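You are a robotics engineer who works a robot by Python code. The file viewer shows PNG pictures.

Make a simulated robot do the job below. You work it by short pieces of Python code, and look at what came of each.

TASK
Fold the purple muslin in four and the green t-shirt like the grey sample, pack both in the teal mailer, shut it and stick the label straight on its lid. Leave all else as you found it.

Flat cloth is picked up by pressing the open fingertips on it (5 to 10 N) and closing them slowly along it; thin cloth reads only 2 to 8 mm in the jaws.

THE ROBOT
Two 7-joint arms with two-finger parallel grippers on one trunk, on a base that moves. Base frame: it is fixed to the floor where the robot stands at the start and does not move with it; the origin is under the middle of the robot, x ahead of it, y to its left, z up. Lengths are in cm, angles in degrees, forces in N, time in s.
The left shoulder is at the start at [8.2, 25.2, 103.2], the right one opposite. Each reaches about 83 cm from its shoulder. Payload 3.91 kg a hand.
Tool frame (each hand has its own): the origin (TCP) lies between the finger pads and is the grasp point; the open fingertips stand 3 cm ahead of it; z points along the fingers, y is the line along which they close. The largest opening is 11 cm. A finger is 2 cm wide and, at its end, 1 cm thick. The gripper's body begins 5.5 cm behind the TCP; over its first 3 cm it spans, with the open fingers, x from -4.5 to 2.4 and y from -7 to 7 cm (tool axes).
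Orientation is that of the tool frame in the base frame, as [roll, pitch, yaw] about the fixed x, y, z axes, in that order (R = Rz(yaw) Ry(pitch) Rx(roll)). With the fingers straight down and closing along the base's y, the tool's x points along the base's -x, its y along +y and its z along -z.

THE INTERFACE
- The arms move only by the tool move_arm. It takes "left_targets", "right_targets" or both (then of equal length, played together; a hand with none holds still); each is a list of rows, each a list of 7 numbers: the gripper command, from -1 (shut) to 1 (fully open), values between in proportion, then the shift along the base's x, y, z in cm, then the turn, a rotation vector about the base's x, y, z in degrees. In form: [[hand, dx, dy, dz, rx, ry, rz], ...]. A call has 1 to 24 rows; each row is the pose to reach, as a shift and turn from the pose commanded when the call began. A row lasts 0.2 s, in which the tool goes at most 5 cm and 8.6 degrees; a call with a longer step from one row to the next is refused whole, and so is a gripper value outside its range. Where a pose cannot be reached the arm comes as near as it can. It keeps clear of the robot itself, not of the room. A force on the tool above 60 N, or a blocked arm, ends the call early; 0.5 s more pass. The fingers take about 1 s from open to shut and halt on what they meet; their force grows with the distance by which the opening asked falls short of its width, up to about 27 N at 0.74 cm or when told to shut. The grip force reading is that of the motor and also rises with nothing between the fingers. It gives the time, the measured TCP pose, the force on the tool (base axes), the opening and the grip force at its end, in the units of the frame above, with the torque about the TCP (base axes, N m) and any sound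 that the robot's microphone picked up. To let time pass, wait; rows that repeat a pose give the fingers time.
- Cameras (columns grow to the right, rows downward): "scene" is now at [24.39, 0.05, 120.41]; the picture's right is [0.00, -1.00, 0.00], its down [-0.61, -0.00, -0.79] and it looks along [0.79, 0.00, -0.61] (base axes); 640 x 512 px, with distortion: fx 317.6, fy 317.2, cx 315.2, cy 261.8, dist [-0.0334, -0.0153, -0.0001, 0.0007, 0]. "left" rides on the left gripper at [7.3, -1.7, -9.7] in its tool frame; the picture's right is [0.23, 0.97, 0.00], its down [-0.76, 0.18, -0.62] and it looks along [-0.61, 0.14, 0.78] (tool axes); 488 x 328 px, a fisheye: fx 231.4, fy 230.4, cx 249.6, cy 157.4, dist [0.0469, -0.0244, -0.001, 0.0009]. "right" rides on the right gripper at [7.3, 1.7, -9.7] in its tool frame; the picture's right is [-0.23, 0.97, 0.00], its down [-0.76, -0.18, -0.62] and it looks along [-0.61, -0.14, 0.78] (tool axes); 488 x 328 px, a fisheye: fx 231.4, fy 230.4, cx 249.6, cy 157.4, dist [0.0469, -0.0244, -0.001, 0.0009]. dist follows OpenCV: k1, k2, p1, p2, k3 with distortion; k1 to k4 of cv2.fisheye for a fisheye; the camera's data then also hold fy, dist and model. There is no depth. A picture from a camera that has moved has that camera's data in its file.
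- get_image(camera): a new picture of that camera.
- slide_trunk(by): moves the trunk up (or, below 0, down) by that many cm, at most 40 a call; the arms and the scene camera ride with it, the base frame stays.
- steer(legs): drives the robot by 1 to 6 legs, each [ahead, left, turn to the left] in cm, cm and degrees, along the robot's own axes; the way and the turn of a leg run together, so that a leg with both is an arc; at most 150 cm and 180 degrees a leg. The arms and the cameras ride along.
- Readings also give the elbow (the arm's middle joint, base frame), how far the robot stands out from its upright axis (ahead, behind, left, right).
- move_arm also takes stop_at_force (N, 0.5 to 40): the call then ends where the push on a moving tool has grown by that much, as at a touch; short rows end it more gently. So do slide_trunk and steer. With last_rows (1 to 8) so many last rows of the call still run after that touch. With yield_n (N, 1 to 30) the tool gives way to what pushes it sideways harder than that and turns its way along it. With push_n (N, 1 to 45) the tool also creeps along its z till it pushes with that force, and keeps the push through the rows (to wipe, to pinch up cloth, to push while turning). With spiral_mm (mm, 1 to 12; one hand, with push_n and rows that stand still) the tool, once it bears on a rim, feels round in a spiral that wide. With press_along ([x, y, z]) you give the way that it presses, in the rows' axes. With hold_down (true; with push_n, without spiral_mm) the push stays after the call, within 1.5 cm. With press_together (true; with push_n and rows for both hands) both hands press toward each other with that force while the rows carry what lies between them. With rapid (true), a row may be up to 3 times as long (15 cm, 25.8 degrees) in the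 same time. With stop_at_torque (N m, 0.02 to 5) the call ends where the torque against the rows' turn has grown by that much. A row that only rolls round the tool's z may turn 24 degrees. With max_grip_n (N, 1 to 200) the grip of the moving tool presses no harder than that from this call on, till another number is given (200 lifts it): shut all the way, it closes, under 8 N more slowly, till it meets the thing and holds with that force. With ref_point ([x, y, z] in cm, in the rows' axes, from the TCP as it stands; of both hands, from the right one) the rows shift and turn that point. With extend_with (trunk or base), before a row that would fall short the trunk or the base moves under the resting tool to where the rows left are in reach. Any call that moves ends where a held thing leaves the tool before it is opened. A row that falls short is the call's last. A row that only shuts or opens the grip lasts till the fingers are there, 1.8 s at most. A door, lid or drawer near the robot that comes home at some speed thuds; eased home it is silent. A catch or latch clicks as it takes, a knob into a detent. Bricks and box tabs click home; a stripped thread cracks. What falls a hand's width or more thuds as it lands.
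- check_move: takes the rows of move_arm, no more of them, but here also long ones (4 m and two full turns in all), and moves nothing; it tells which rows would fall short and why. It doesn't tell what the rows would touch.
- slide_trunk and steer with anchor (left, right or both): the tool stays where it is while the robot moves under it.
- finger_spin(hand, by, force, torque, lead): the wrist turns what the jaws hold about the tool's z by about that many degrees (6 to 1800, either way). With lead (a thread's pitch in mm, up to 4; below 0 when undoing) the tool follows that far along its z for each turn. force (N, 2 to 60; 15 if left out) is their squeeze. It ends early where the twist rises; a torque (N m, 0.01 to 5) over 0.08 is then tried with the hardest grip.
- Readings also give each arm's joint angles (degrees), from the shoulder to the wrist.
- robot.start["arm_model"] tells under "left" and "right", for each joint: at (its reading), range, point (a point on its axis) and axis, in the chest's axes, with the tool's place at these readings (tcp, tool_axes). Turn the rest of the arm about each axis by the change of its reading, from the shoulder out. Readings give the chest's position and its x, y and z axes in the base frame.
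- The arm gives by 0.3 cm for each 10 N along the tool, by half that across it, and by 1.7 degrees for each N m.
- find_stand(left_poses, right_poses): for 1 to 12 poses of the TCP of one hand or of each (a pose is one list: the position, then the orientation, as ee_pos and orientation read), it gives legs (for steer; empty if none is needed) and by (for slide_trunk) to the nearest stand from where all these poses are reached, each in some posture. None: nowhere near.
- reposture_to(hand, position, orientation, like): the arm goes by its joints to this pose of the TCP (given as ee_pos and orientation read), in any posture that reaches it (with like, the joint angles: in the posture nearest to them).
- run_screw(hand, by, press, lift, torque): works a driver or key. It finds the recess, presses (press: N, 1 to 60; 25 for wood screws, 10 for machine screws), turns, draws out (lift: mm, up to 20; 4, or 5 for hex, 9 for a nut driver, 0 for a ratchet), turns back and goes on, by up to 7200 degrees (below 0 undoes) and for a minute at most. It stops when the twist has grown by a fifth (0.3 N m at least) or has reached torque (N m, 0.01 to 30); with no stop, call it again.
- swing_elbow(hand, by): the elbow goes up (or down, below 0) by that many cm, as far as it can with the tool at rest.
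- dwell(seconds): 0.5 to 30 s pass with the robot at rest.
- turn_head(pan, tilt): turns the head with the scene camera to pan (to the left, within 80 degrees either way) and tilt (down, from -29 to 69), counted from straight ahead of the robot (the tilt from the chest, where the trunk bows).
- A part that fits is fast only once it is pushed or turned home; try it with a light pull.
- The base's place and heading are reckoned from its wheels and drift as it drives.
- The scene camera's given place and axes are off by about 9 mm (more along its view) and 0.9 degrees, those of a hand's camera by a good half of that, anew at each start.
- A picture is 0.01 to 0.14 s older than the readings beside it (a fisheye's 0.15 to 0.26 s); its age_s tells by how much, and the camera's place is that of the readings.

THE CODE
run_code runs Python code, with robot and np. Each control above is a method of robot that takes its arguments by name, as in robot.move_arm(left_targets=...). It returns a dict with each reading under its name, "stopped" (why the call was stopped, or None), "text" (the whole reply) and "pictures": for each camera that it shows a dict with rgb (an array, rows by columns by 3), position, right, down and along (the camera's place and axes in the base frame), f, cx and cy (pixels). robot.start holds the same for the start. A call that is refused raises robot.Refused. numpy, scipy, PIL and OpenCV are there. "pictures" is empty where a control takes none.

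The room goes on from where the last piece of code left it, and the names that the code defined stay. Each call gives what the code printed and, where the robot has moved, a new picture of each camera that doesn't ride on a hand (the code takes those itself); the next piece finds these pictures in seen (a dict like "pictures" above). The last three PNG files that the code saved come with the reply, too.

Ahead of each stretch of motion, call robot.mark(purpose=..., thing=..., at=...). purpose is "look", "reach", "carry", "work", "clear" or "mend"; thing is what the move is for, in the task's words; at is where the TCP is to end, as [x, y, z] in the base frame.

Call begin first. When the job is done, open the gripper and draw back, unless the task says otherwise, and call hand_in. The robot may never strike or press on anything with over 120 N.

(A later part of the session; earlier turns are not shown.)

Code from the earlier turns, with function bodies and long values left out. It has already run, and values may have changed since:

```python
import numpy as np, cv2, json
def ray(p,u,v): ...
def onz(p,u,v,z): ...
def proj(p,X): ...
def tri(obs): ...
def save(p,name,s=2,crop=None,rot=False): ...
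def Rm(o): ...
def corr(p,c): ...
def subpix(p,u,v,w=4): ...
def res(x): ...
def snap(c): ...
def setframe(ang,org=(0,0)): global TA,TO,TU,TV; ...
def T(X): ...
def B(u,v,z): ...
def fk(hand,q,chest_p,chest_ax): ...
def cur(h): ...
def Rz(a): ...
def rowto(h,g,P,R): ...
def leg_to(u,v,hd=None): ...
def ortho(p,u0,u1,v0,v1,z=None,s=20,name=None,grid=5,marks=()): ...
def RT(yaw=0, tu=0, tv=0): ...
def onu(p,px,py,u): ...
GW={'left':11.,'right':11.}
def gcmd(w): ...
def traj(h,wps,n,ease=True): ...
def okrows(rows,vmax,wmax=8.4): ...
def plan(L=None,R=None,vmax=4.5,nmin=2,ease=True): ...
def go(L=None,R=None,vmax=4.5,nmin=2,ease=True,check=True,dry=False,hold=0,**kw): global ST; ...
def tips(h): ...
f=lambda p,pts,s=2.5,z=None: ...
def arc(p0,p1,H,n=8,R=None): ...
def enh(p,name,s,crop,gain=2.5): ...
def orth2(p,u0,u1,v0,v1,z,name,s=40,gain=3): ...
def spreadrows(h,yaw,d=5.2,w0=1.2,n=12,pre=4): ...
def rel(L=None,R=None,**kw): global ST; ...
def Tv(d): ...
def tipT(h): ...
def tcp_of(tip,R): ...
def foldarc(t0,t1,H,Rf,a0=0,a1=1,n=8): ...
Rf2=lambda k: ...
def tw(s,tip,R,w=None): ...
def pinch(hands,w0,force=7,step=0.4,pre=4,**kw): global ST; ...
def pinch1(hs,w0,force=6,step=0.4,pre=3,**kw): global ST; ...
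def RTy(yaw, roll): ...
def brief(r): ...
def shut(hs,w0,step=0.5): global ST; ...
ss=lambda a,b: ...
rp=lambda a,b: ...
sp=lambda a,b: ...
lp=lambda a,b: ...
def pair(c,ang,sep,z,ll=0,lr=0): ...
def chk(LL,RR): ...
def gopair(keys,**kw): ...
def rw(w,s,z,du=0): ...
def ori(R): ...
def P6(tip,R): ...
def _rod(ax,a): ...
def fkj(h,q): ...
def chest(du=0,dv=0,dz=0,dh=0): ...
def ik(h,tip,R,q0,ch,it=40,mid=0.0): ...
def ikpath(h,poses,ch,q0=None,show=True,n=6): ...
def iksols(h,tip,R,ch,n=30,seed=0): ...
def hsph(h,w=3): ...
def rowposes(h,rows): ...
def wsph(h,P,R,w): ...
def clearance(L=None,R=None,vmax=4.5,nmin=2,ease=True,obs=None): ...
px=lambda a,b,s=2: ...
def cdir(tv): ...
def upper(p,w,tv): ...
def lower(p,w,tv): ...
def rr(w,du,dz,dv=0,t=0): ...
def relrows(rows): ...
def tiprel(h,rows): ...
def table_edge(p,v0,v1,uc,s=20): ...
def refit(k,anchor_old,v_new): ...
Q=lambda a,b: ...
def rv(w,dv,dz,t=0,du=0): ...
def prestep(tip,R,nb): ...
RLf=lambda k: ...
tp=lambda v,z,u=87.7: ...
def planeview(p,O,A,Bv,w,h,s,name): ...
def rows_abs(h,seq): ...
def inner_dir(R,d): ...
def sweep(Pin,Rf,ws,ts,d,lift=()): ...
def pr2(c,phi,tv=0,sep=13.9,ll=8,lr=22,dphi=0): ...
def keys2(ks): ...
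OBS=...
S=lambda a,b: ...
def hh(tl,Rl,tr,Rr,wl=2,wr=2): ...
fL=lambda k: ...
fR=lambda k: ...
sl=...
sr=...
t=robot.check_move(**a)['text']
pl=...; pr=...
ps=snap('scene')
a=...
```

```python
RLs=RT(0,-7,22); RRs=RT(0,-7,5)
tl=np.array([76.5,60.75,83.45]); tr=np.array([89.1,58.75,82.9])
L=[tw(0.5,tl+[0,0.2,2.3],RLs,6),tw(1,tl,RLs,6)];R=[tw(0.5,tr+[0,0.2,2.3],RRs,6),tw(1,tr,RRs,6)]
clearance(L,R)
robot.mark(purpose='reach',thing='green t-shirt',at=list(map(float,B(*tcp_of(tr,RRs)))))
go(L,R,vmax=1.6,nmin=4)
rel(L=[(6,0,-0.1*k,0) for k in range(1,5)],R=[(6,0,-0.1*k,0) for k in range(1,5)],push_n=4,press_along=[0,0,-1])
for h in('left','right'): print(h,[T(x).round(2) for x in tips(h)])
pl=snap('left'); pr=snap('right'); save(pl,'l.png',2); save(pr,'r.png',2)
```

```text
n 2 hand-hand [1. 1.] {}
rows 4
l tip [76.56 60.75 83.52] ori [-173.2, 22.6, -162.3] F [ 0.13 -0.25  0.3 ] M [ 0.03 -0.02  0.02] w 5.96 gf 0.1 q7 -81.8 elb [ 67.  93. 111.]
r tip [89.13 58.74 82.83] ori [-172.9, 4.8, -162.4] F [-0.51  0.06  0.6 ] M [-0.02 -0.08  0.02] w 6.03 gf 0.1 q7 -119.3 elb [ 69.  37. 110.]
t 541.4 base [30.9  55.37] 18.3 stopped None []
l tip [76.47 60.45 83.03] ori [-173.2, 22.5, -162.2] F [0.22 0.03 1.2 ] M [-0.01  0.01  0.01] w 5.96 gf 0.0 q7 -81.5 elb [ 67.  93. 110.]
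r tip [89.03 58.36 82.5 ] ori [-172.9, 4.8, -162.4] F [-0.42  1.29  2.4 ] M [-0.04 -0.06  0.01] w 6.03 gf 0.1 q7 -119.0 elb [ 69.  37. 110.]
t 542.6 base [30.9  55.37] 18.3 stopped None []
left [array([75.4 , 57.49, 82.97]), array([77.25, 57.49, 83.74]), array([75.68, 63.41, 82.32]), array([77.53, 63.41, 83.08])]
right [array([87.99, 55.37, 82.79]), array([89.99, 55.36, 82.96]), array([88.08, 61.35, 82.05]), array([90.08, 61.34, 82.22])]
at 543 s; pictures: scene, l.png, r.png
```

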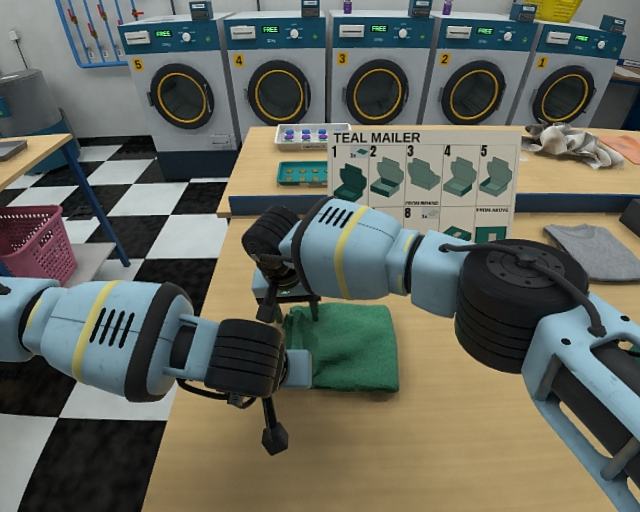

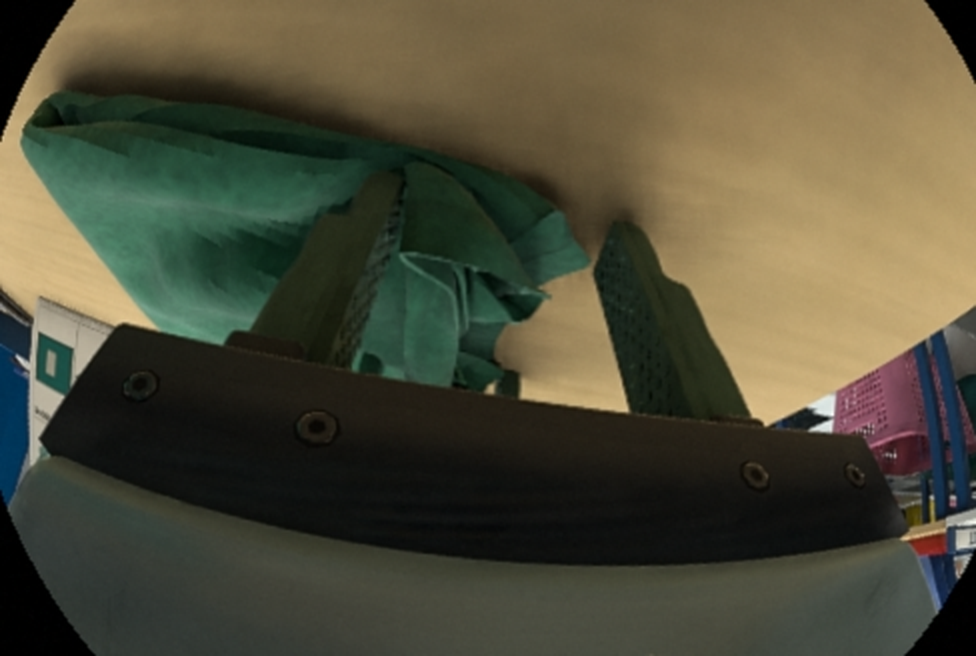

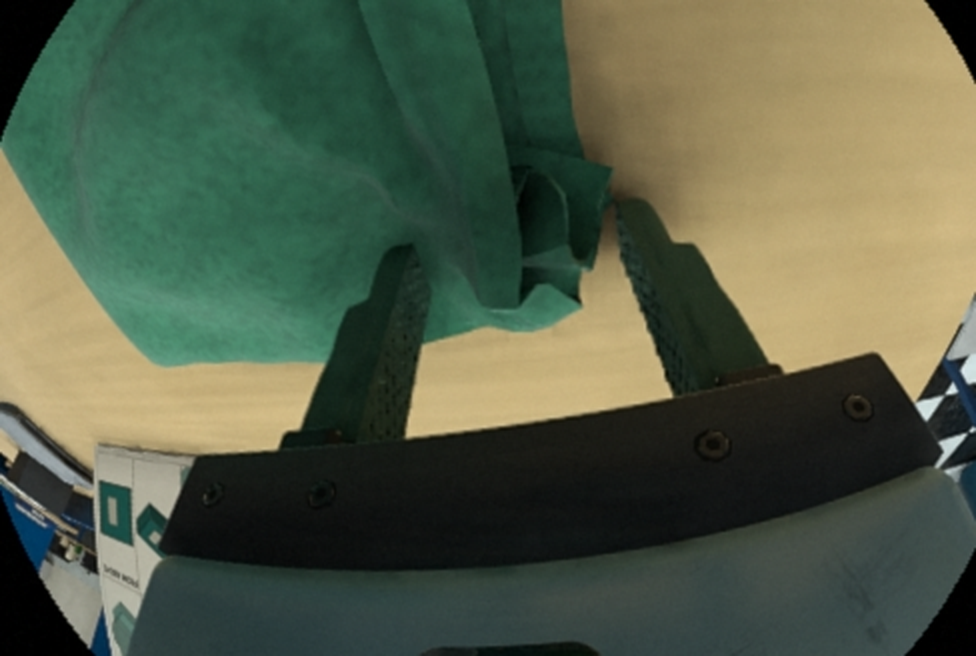

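```python
ws=[5.4,4.8,4.2,3.7,3.2,2.7,2.2,1.7,1.2,0]
tfun=lambda k,tv:[-min(16,np.degrees(np.arcsin(k/((max(w,1.1)+1)*np.cos(np.radians(tv)))))) for w in ws]
tL=tfun(0.77,22); tR=tfun(0.83,5); print(np.round(tL,1),np.round(tR,1))
lift=[(0,-0.1,0.7),(0,-0.3,1.8),(0,-0.6,3)]
sl=sweep((76.35,57.5,83.38),lambda t:RT(0,t,22),ws,tL,(0,-1,0),lift); sr=sweep((89.0,55.4,82.92),lambda t:RT(0,t,5),ws,tR,(0,-1,0),lift)
a=dict(left_targets=rows_abs('left',sl),right_targets=rows_abs('right',sr))
t=robot.check_move(**a)['text']; print(t)
if 'every' in t:
    robot.mark(purpose='work',thing='green t-shirt',at=list(map(float,B(*tcp_of(sr[-1][0],sr[-1][1])))))
    ST=robot.move_arm(**a); GW['left']=GW['right']=0; brief(ST)
pl=snap('left'); save(pl,'l.png',2); pr=snap('right'); save(pr,'r.png',2)
ps=snap('scene'); save(ps,'s.png',6,(240,270,420,410))
```

```text
[ -7.5  -8.2  -9.2 -10.2 -11.4 -13.  -15.  -16.  -16.  -16. ] [ -7.5  -8.3  -9.2 -10.2 -11.4 -13.  -15.1 -16.  -16.  -16. ]
every row is in reach
l tip [76.46 58.02 83.23] ori [-164.2, 22.1, -162.0] F [0.44 0.7  2.3 ] M [ 0.01 -0.07  0.01] w 1.18 gf 3.6 q7 -83.6 elb [ 67.  94. 109.]
r tip [89.03 56.04 82.78] ori [-163.9, 5.3, -162.0] F [-0.83  0.69  1.4 ] M [-0.04 -0.06  0.03] w 1.26 gf 2.2 q7 -119.0 elb [ 69.  38. 111.]
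t 545.1 base [30.9  55.37] 18.3 stopped stopped in row 9 (right hand): the held thing left the tool; the commanded pose is now the measured one ['stopped in row 9 (right hand): the held thing left the tool; the commanded pose is now the measured one']
at 545 s; pictures: scene, l.png, r.png, s.png
```

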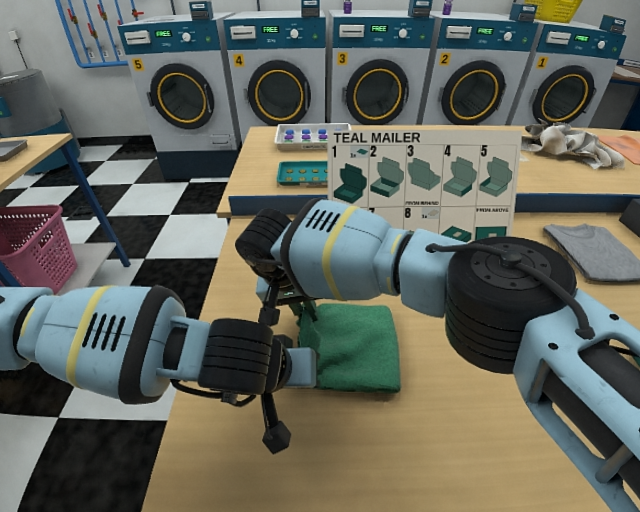

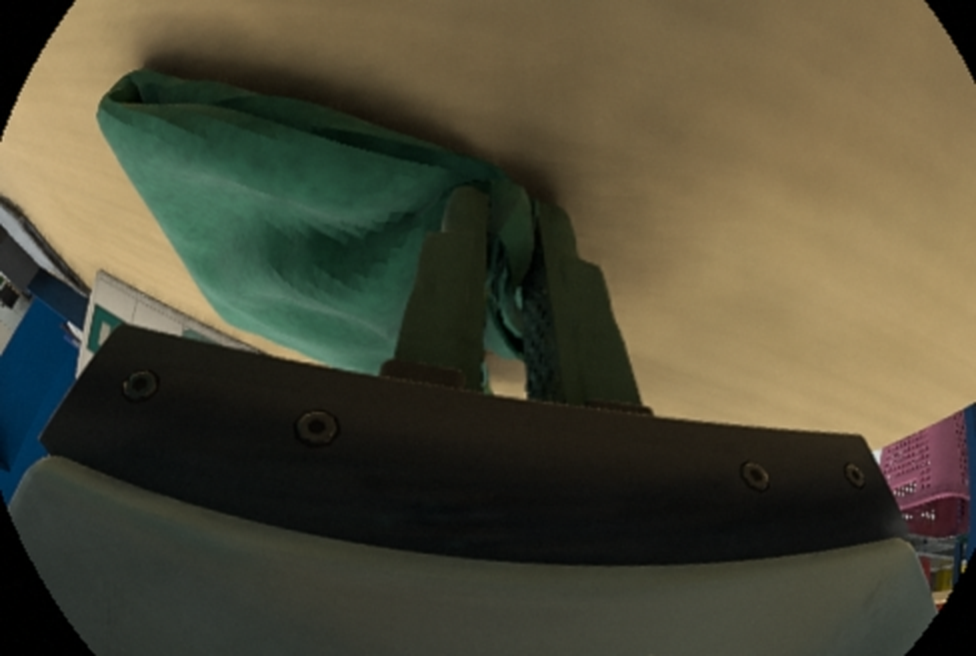

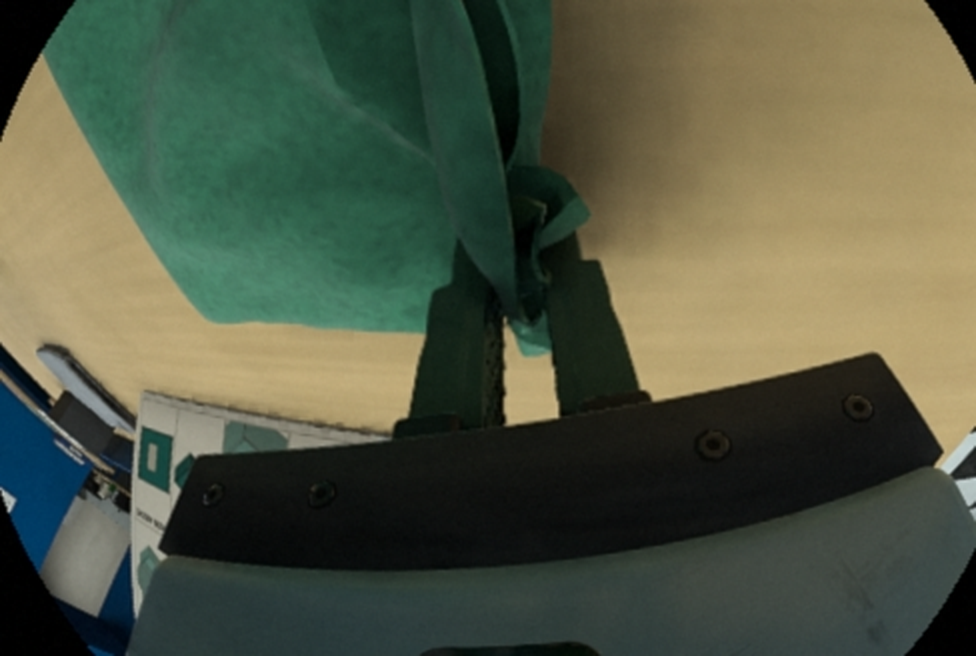

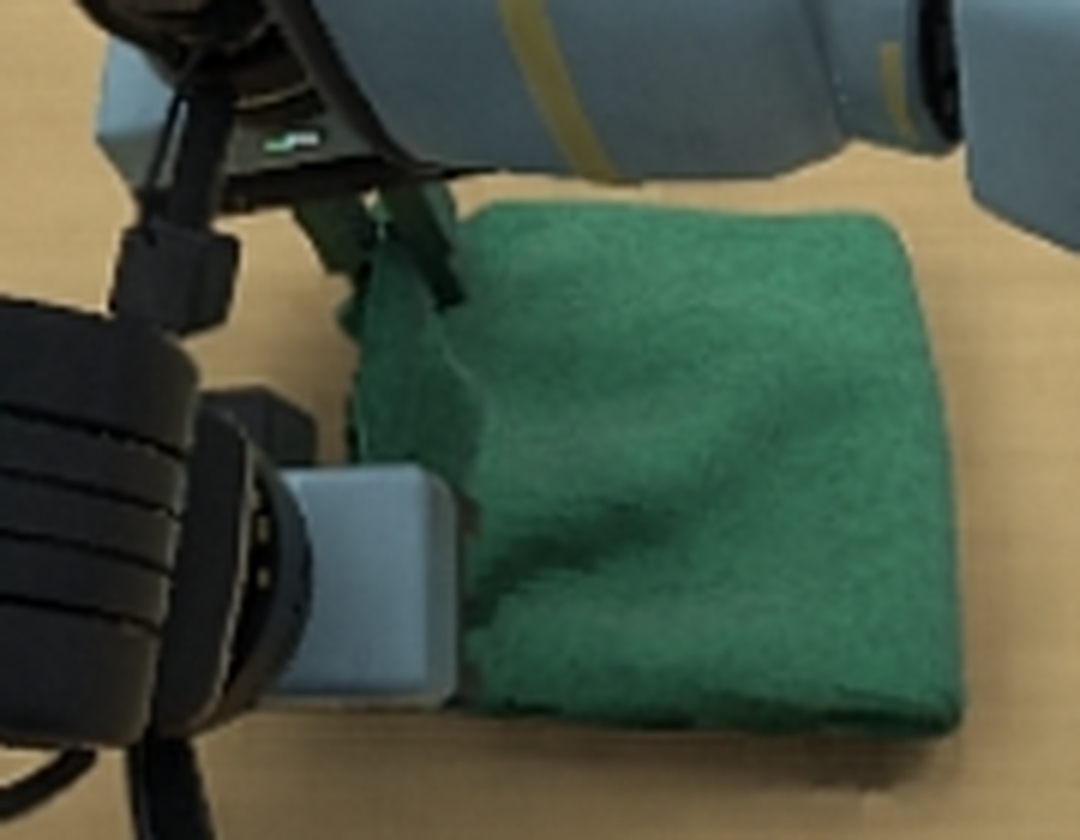

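```python
rows=[(0,0,0,0),(0,0,-0.1,0.8),(0,0,-0.3,2.0),(0,0,-0.7,3.6),(0,0,-1.4,5.5)]
rel(L=rows,R=rows)
pl=snap('left'); save(pl,'l.png',2); pr=snap('right'); save(pr,'r.png',2)
ps=snap('scene'); save(ps,'s.png',6,(240,270,420,410))
```

```text
l tip [76.51 56.66 88.72] ori [-164.3, 22.1, -162.1] F [ 0.7  -0.44 -0.2 ] M [0.07 0.02 0.01] w 0.7 gf 14.4 q7 -83.9 elb [ 67.  93. 112.]
r tip [89.04 54.61 88.3 ] ori [-164.0, 5.2, -162.1] F [-1.23  0.08 -0.7 ] M [-0.01 -0.09  0.02] w 0.74 gf 16.0 q7 -117.6 elb [ 70.  36. 114.]
t 547.3 base [30.9  55.37] 18.3 stopped None []
at 547 s; pictures: scene, l.png, r.png, s.png
```

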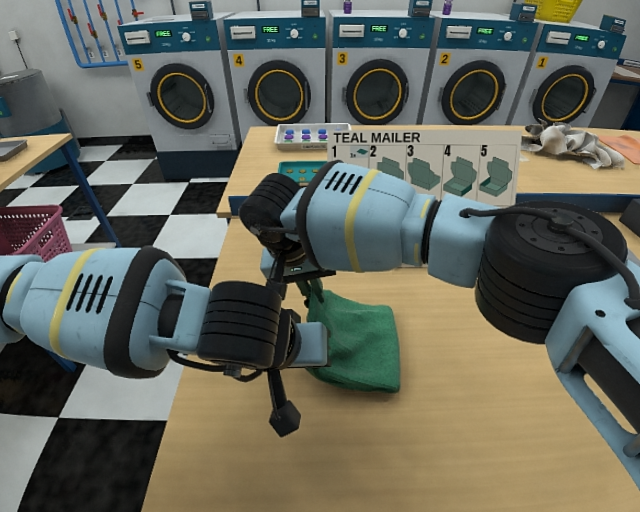

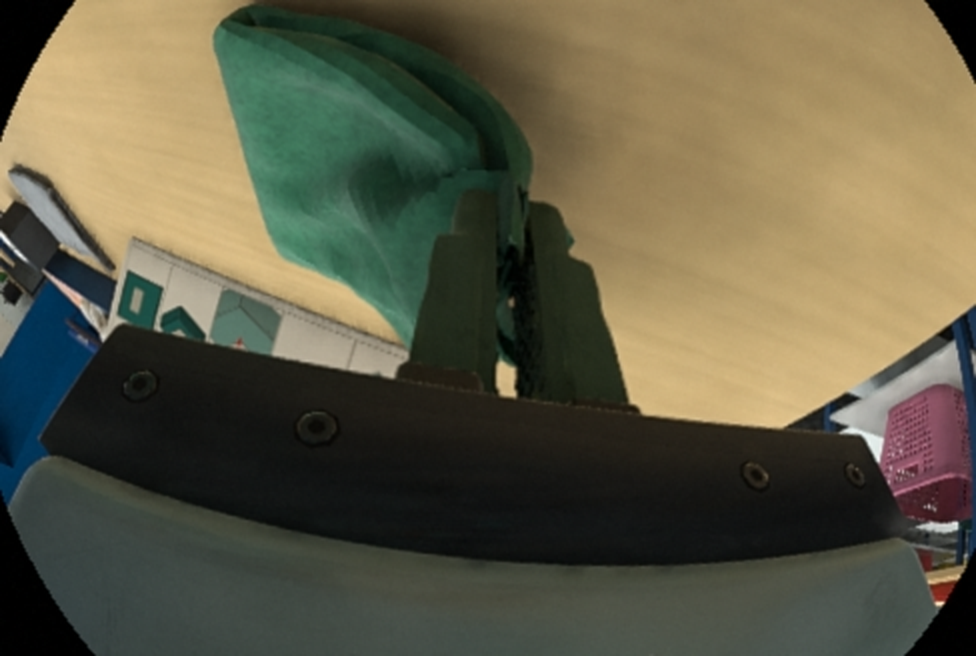

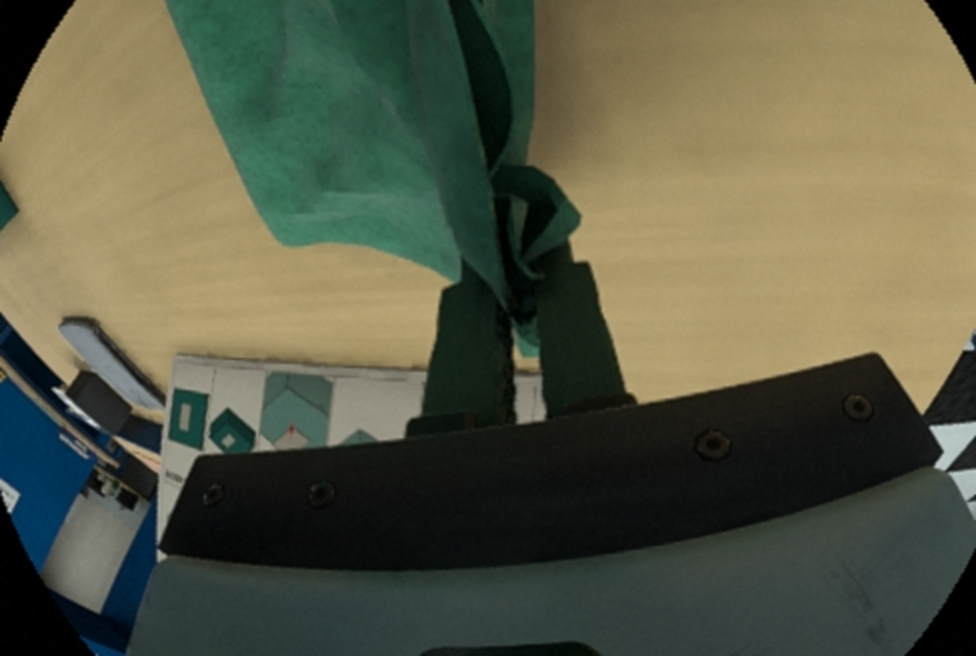

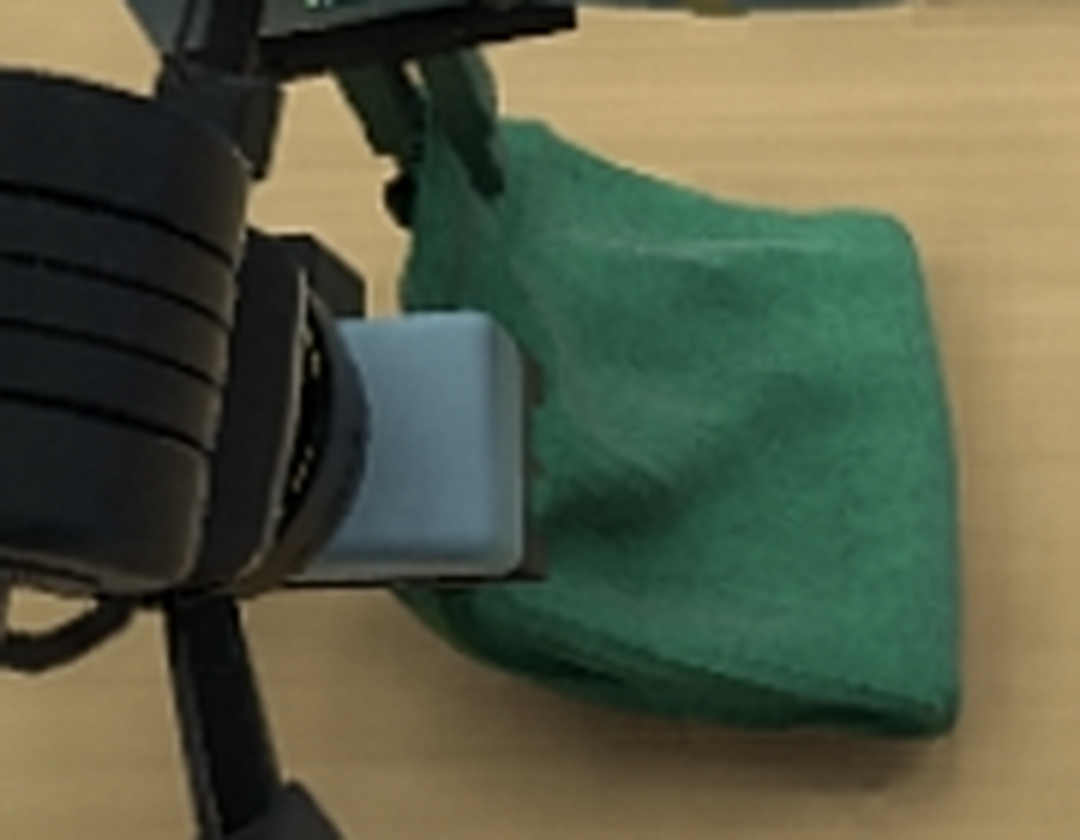

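```python
def prs(u,v,z,tu=0,tf=13,tn=29,sep=12.6,dv=0,dzn=0.3):
    return (np.array([u-sep/2,v+dv/2,z+dzn]),RT(0,tu,tn)),(np.array([u+sep/2,v-dv/2,z]),RT(0,tu,tf))
for nb in[(18.2,-17),(18.2,-19),(20,-18)]:
    off=np.array([30.9-nb[0],55.37-nb[1],0])
    ks=[prs(68.9,-12,112),prs(68.9,-9.5,106),prs(68.9,-9.5,100),prs(68.9,-17,96,6),prs(68.9,-24.8,86,3),prs(68.9,-29,86,0)]
    print(nb,chk([(k[0][0]+off,k[0][1]) for k in ks],[(k[1][0]+off,k[1][1]) for k in ks])[:200])
for k in ks:
    out=[hh(*k[0],*k[1],0.7,0.7)]
    for h,(tp_,R_) in zip(('left','right'),k):
        X,r=wsph(h,B(*tcp_of(tp_,R_)),R_,1.6)
        out.append({n:round(float((np.linalg.norm(np.maximum(np.maximum(np.array(lo)-X,X-np.array(hi)),0),axis=1)-r).min()),1) for n,(lo,hi) in OBS.items()})
    print(k[1][0],out)
```

```text
(18.2, -17) every row is in reach
(18.2, -19) every row is in reach
(20, -18) every row is in reach
[ 75.2 -12.  112. ] [0.4, {'front': 21.9, 'wl': 21.9, 'wr': 29.3, 'lid': 16.3}, {'front': 27.3, 'wl': 21.8, 'wr': 29.2, 'lid': 2.3}]
[ 75.2  -9.5 106. ] [0.4, {'front': 16.1, 'wl': 15.6, 'wr': 27.2, 'lid': 16.3}, {'front': 22.9, 'wl': 15.5, 'wr': 27.2, 'lid': 2.0}]
[ 75.2  -9.5 100. ] [0.4, {'front': 10.4, 'wl': 9.7, 'wr': 24.3, 'lid': 16.3}, {'front': 19.4, 'wl': 9.6, 'wr': 24.2, 'lid': 2.0}]
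[ 75.2 -17.   96. ] [0.4, {'front': 6.9, 'wl': 11.2, 'wr': 15.2, 'lid': 16.2}, {'front': 15.9, 'wl': 11.1, 'wr': 15.7, 'lid': 1.9}]
[ 75.2 -24.8  86. ] [0.4, {'front': 1.2, 'wl': 13.2, 'wr': 3.0, 'lid': 16.2}, {'front': 7.6, 'wl': 13.5, 'wr': 3.8, 'lid': 2.0}]
[ 75.2 -29.   86. ] [0.4, {'front': 1.2, 'wl': 16.6, 'wr': 1.9, 'lid': 16.3}, {'front': 7.6, 'wl': 16.9, 'wr': 1.9, 'lid': 2.0}]
at 547 s; pictures: scene
```

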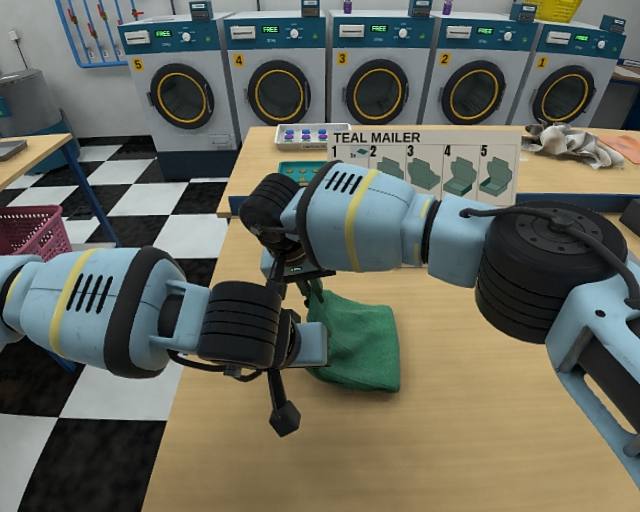

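```python
def keysP(ks):
    L=[];R=[]
    for s,a in ks:
        L.append(tw(s,*a[0])); R.append(tw(s,*a[1]))
    return L,R
L,R=keysP([(0.35,prs(82.6,52.5,96.5,-9,8,25,dv=1.6)),(0.65,prs(82.1,53.0,103.5,-3,11,28,dv=1.2)),(1,prs(81.6,57.0,112,0,13,29.5,dv=1.0))])
clearance(L,R)
robot.mark(purpose='carry',thing='green t-shirt',at=list(map(float,B(74.5,-25,89))))
go(L,R,vmax=2.6)
pl=snap('left'); save(pl,'l.png',2); pr=snap('right'); save(pr,'r.png',2)
```

```text
n 8 hand-hand [1. 1. 1. 1. 1. 0. 0. 0.] {}
rows 14
l tip [ 75.27  57.47 112.28] ori [-179.8, 29.4, -161.9] F [ 0.26 -0.5  -0.2 ] M [ 0.04 -0.01  0.01] w 0.7 gf 14.4 q7 -84.0 elb [ 67.  88. 128.]
r tip [ 87.99  56.42 111.96] ori [180.0, 13.2, -161.9] F [-0.09 -0.29 -0.3 ] M [0.02 0.05 0.01] w 0.74 gf 15.6 q7 -115.7 elb [ 69.  30. 126.]
t 550.6 base [30.9  55.37] 18.3 stopped None []
at 551 s; pictures: scene, l.png, r.png
```

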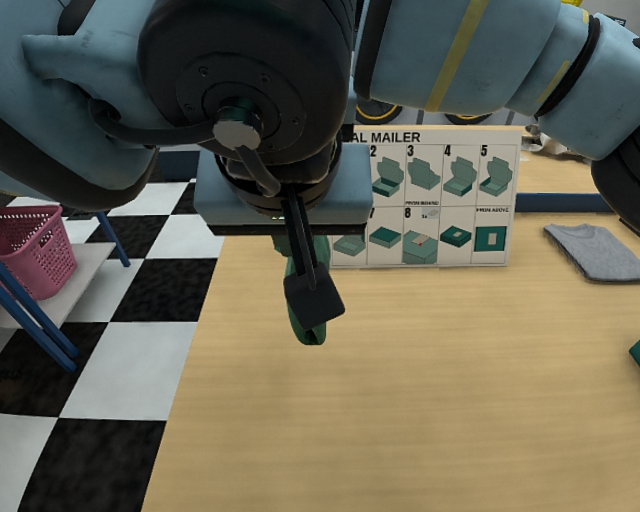

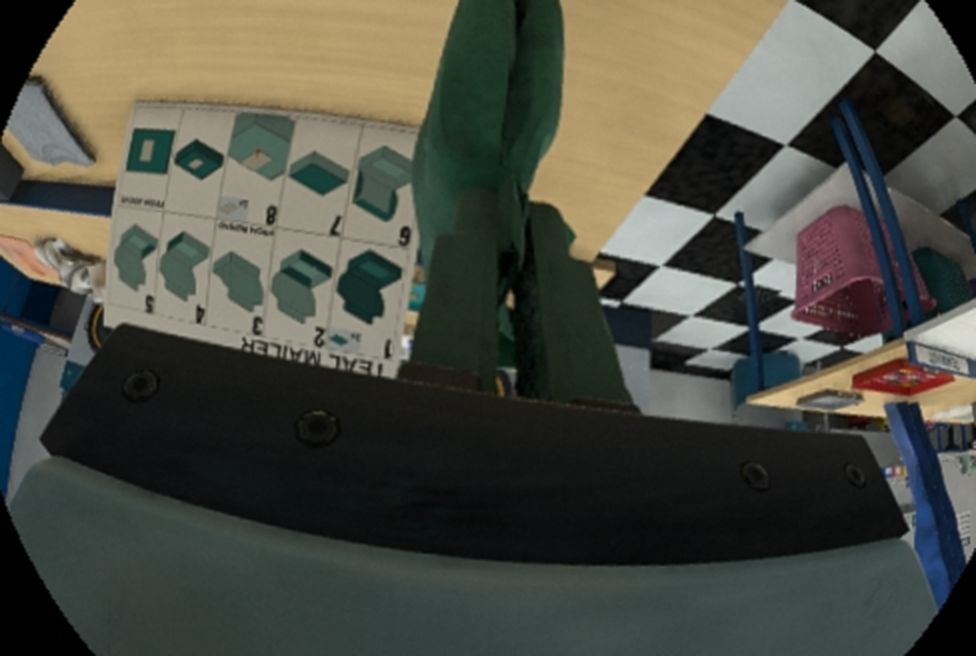

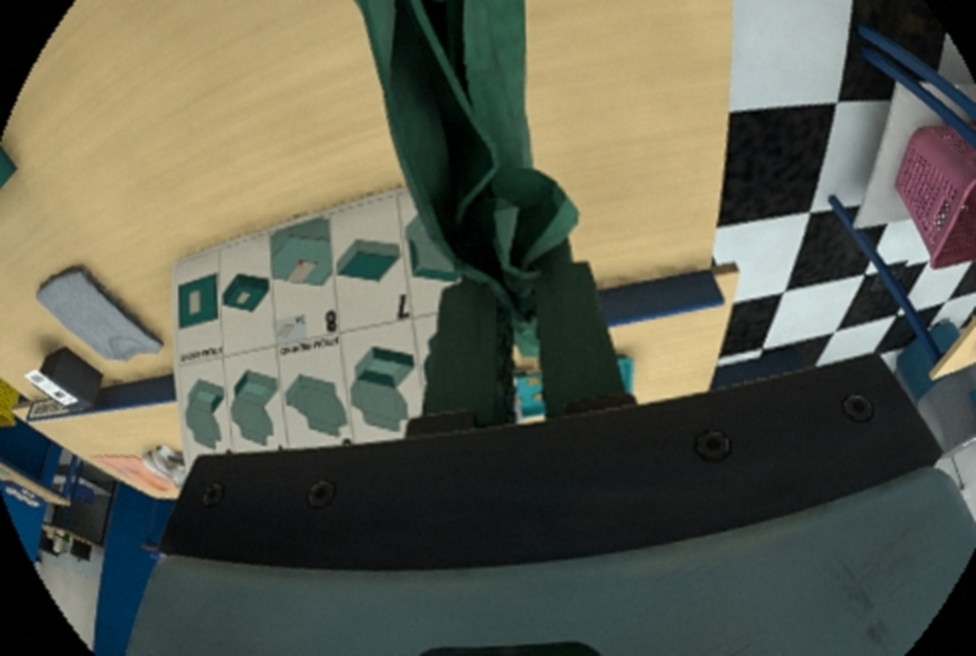

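```python
ps=snap('scene'); zb=onu(ps,312,345,73.8); print(zb)
if zb[2]>92:
    l1=leg_to(16.8,22); l2=[0,-37.0,0]
    print(l1,l2)
    ST=robot.steer(legs=[l1,l2]); brief(ST)
    ps=snap('scene'); save(ps,'s.png',2); pl=snap('left'); save(pl,'l.png',2); pr=snap('right'); save(pr,'r.png',2)
```

```text
[73.8  55.96 96.52]
[-14.226146823060114, -33.3175942346496, -0.4401430038496521] [0, -37.0, 0]
l tip [ 60.86 -12.26 112.27] ori [-179.9, 29.4, -161.5] F [ 0.16 -0.47 -0.7 ] M [ 0.05 -0.04  0.01] w 0.7 gf 14.0 q7 -84.0 elb [ 52.  18. 128.]
r tip [ 73.58 -13.21 111.95] ori [180.0, 13.2, -161.4] F [-0.03 -0.41 -0.6 ] M [0.03 0.03 0.01] w 0.74 gf 15.6 q7 -115.7 elb [ 54. -39. 126.]
t 557.9 base [ 16.82 -14.38] 18.5 stopped None []
at 559 s; pictures: scene, s.png, l.png, r.png
```

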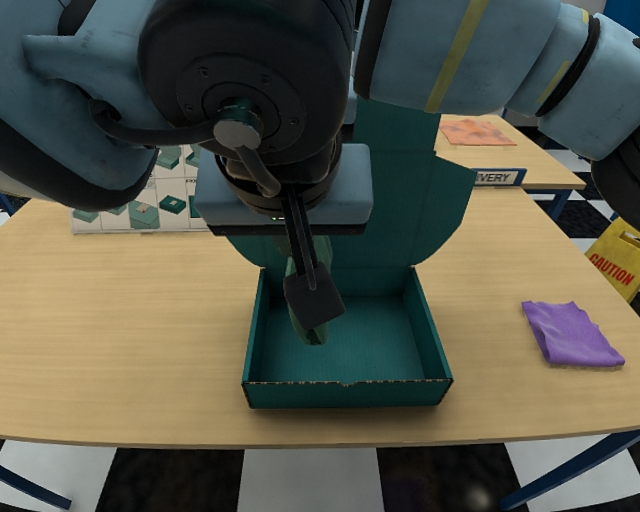

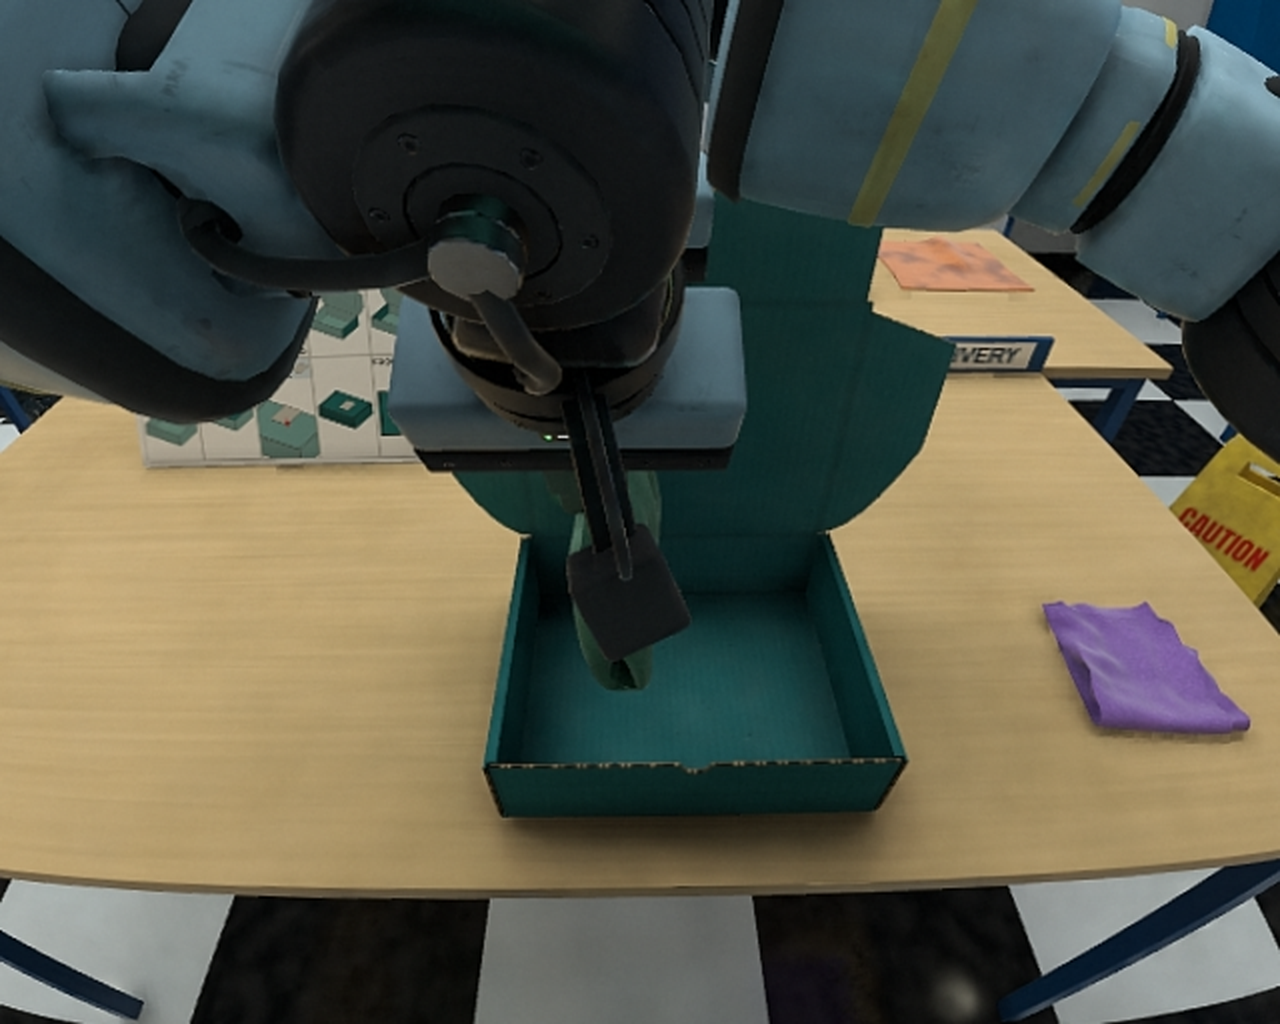

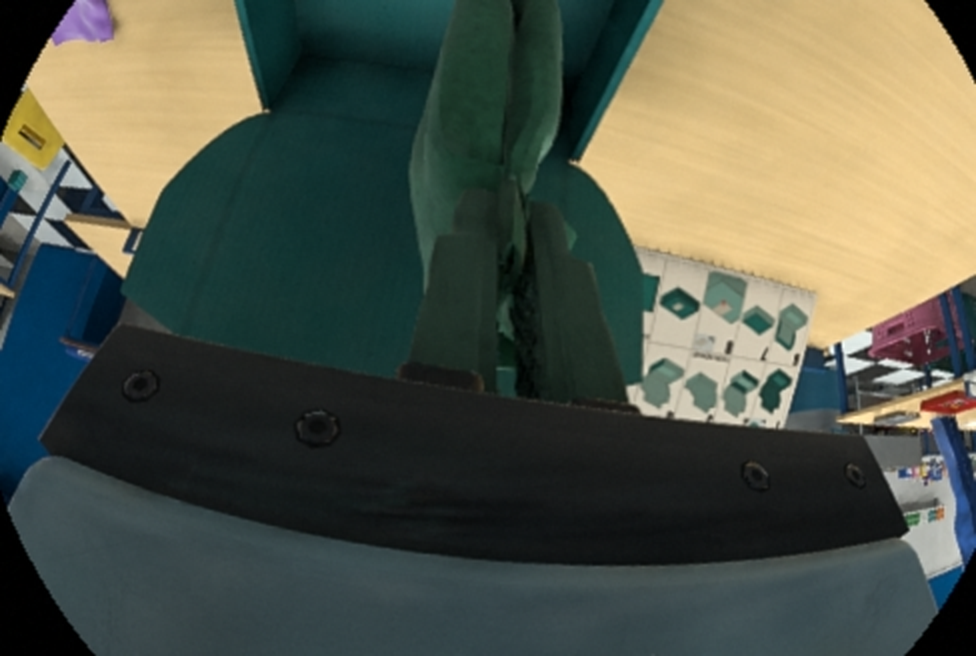

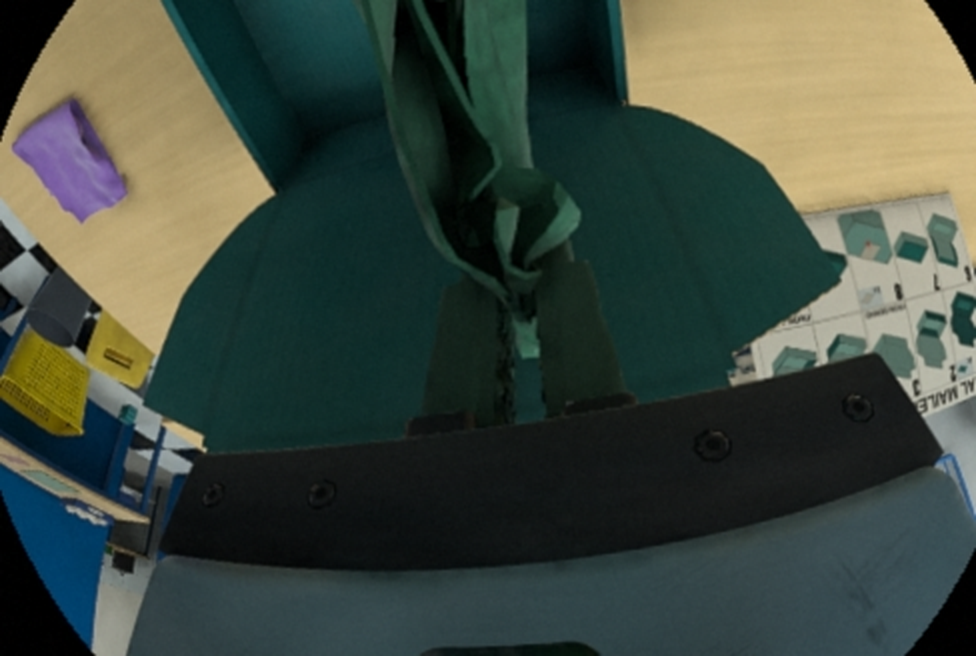

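```python
print('scene top',np.round(f(ps,[(485,767),(907,760),(523,535),(828,532)],2,z=90.6),1))
print('scene bot',np.round(f(ps,[(503,817),(876,810)],2,z=82),1))
print('left',np.round(f(pl,[(578,161),(266,111)],2,z=90.6),1),'right',np.round(f(pr,[(628,104),(276,194)],2,z=90.6),1))
for a,b_,c in[((523,535),(578,161),(628,104)),((828,532),(266,111),(276,194))]:
    X,e=tri([(ps,*px(*a)),(pl,*px(*b_)),(pr,*px(*c))]); print(T(X),e)
print(table_edge(ps,-50,15,51.5))
print('bottom',[onu(ps,*px(*a),59.3).round(1) for a in((600,685),(648,685),(570,540),(660,500))])
print('muslin',np.round(f(ps,[(1043,604),(1147,602),(1197,653),(1250,722),(1240,732),(1100,730)],2,z=82.6),1))
```

```text
scene top [[ 57.   -3.9  90.6]
 [ 57.7 -33.4  90.6]
 [ 80.5  -3.3  90.6]
 [ 81.1 -32.8  90.6]]
scene bot [[ 57.1  -3.9  82. ]
 [ 57.9 -33.5  82. ]]
left [[ 80.1  -3.3  90.6]
 [ 81.2 -32.6  90.6]] right [[ 80.6  -4.2  90.6]
 [ 81.3 -33.7  90.6]]
[80.87 -3.43 90.03] [0.29, 0.4, 0.62]
[ 80.73 -32.67  91.17] [0.2, 0.39, 0.55]
(array([ 0.09, 52.11]), np.int64(5), 9)
bottom [array([ 59.3, -12.1,  97.4]), array([ 59.3, -15.2,  97.4]), array([ 59.3, -11.1, 110.4]), array([ 59.3, -15.6, 113. ])]
muslin [[ 78.8 -56.3  82.6]
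 [ 79.  -67.8  82.6]
 [ 72.4 -69.3  82.6]
 [ 64.7 -69.8  82.6]
 [ 63.7 -68.1  82.6]
 [ 64.4 -54.9  82.6]]
at 559 s; pictures: none, as the robot has not moved
```

```python
C=B(69.05,-18.35,0); ang=TA+1.4; a=np.radians(ang); U=np.array([np.cos(a),np.sin(a),0]);V=np.array([-np.sin(a),np.cos(a),0])
O=C-68.5*U+19.65*V; setframe(ang,O[:2]); print(TA,TO)
print('scene top',np.round(f(ps,[(485,767),(907,760),(523,535),(828,532)],2,z=90.6),1))
print('left',np.round(f(pl,[(578,161),(266,111)],2,z=90.6),1),'right',np.round(f(pr,[(628,104),(276,194)],2,z=90.6),1))
brief(ST)
L,R=keysP([(0.5,prs(68.4,-11.0,105.5,0,13,29.5,dv=0.9)),(1,prs(68.6,-9.8,99.8,0,13,29.5,dv=0.9))])
clearance(L,R); go(L,R,dry=True)
ks=[prs(68.6,-9.8,99.8),prs(68.8,-17,96,6),prs(68.9,-24.8,86,3),prs(68.9,-29,86,0)]
print(chk([k[0] for k in ks],[k[1] for k in ks]))
```

```text
19.259856996150347 [-1.71 -1.44  0.  ]
scene top [[ 56.8  -4.9  90.6]
 [ 56.8 -34.4  90.6]
 [ 80.3  -4.9  90.6]
 [ 80.2 -34.4  90.6]]
left [[ 79.9  -4.9  90.6]
 [ 80.3 -34.2  90.6]] right [[ 80.4  -5.8  90.6]
 [ 80.4 -35.3  90.6]]
l tip [ 60.46 -13.36 112.27] ori [-179.9, 29.4, -161.5] F [ 0.15 -0.48 -0.7 ] M [ 0.05 -0.04  0.01] w 0.7 gf 14.0 q7 -84.0 elb [ 52.  17. 128.]
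r tip [ 73.16 -14.62 111.95] ori [180.0, 13.2, -161.4] F [-0.04 -0.41 -0.6 ] M [0.03 0.03 0.01] w 0.74 gf 15.6 q7 -115.7 elb [ 53. -40. 126.]
t 557.9 base [ 16.38 -14.41] 18.5 stopped None []
n 5 hand-hand [0. 0. 0. 0. 0.] {('lid', 'r'): (2.3, 3)}
CHECK n= 5 every row is in reach
every row is in reach
at 559 s; pictures: scene
```

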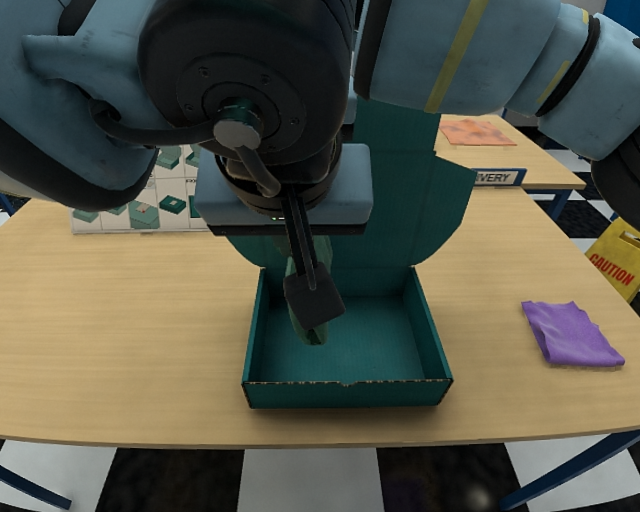

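```python
L,R=keysP([(0.5,prs(68.3,-10.9,106.5,0,13,29.5,dv=0.9)),(1,prs(68.8,-9.0,100.6,0,13,29.5,dv=0.9))])
go(L,R,vmax=2.2)
ps=snap('scene'); save(ps,'s.png',5,(210,240,470,430)); pl=snap('left'); save(pl,'l.png',2); pr=snap('right'); save(pr,'r.png',2)
```

```text
rows 9
l tip [ 62.53  -8.58 100.94] ori [-179.7, 29.4, -160.9] F [ 0.28 -0.42 -0.6 ] M [0.03 0.01 0.01] w 0.7 gf 13.8 q7 -82.2 elb [ 53.  22. 121.]
r tip [ 75.13  -9.32 100.6 ] ori [-179.8, 13.1, -160.9] F [-0.19  0.07 -0.5 ] M [-0.03 -0.01  0.  ] w 0.74 gf 16.0 q7 -115.1 elb [ 54. -36. 120.]
t 561.9 base [ 16.38 -14.4 ] 18.5 stopped None []
at 562 s; pictures: scene, s.png, l.png, r.png
```

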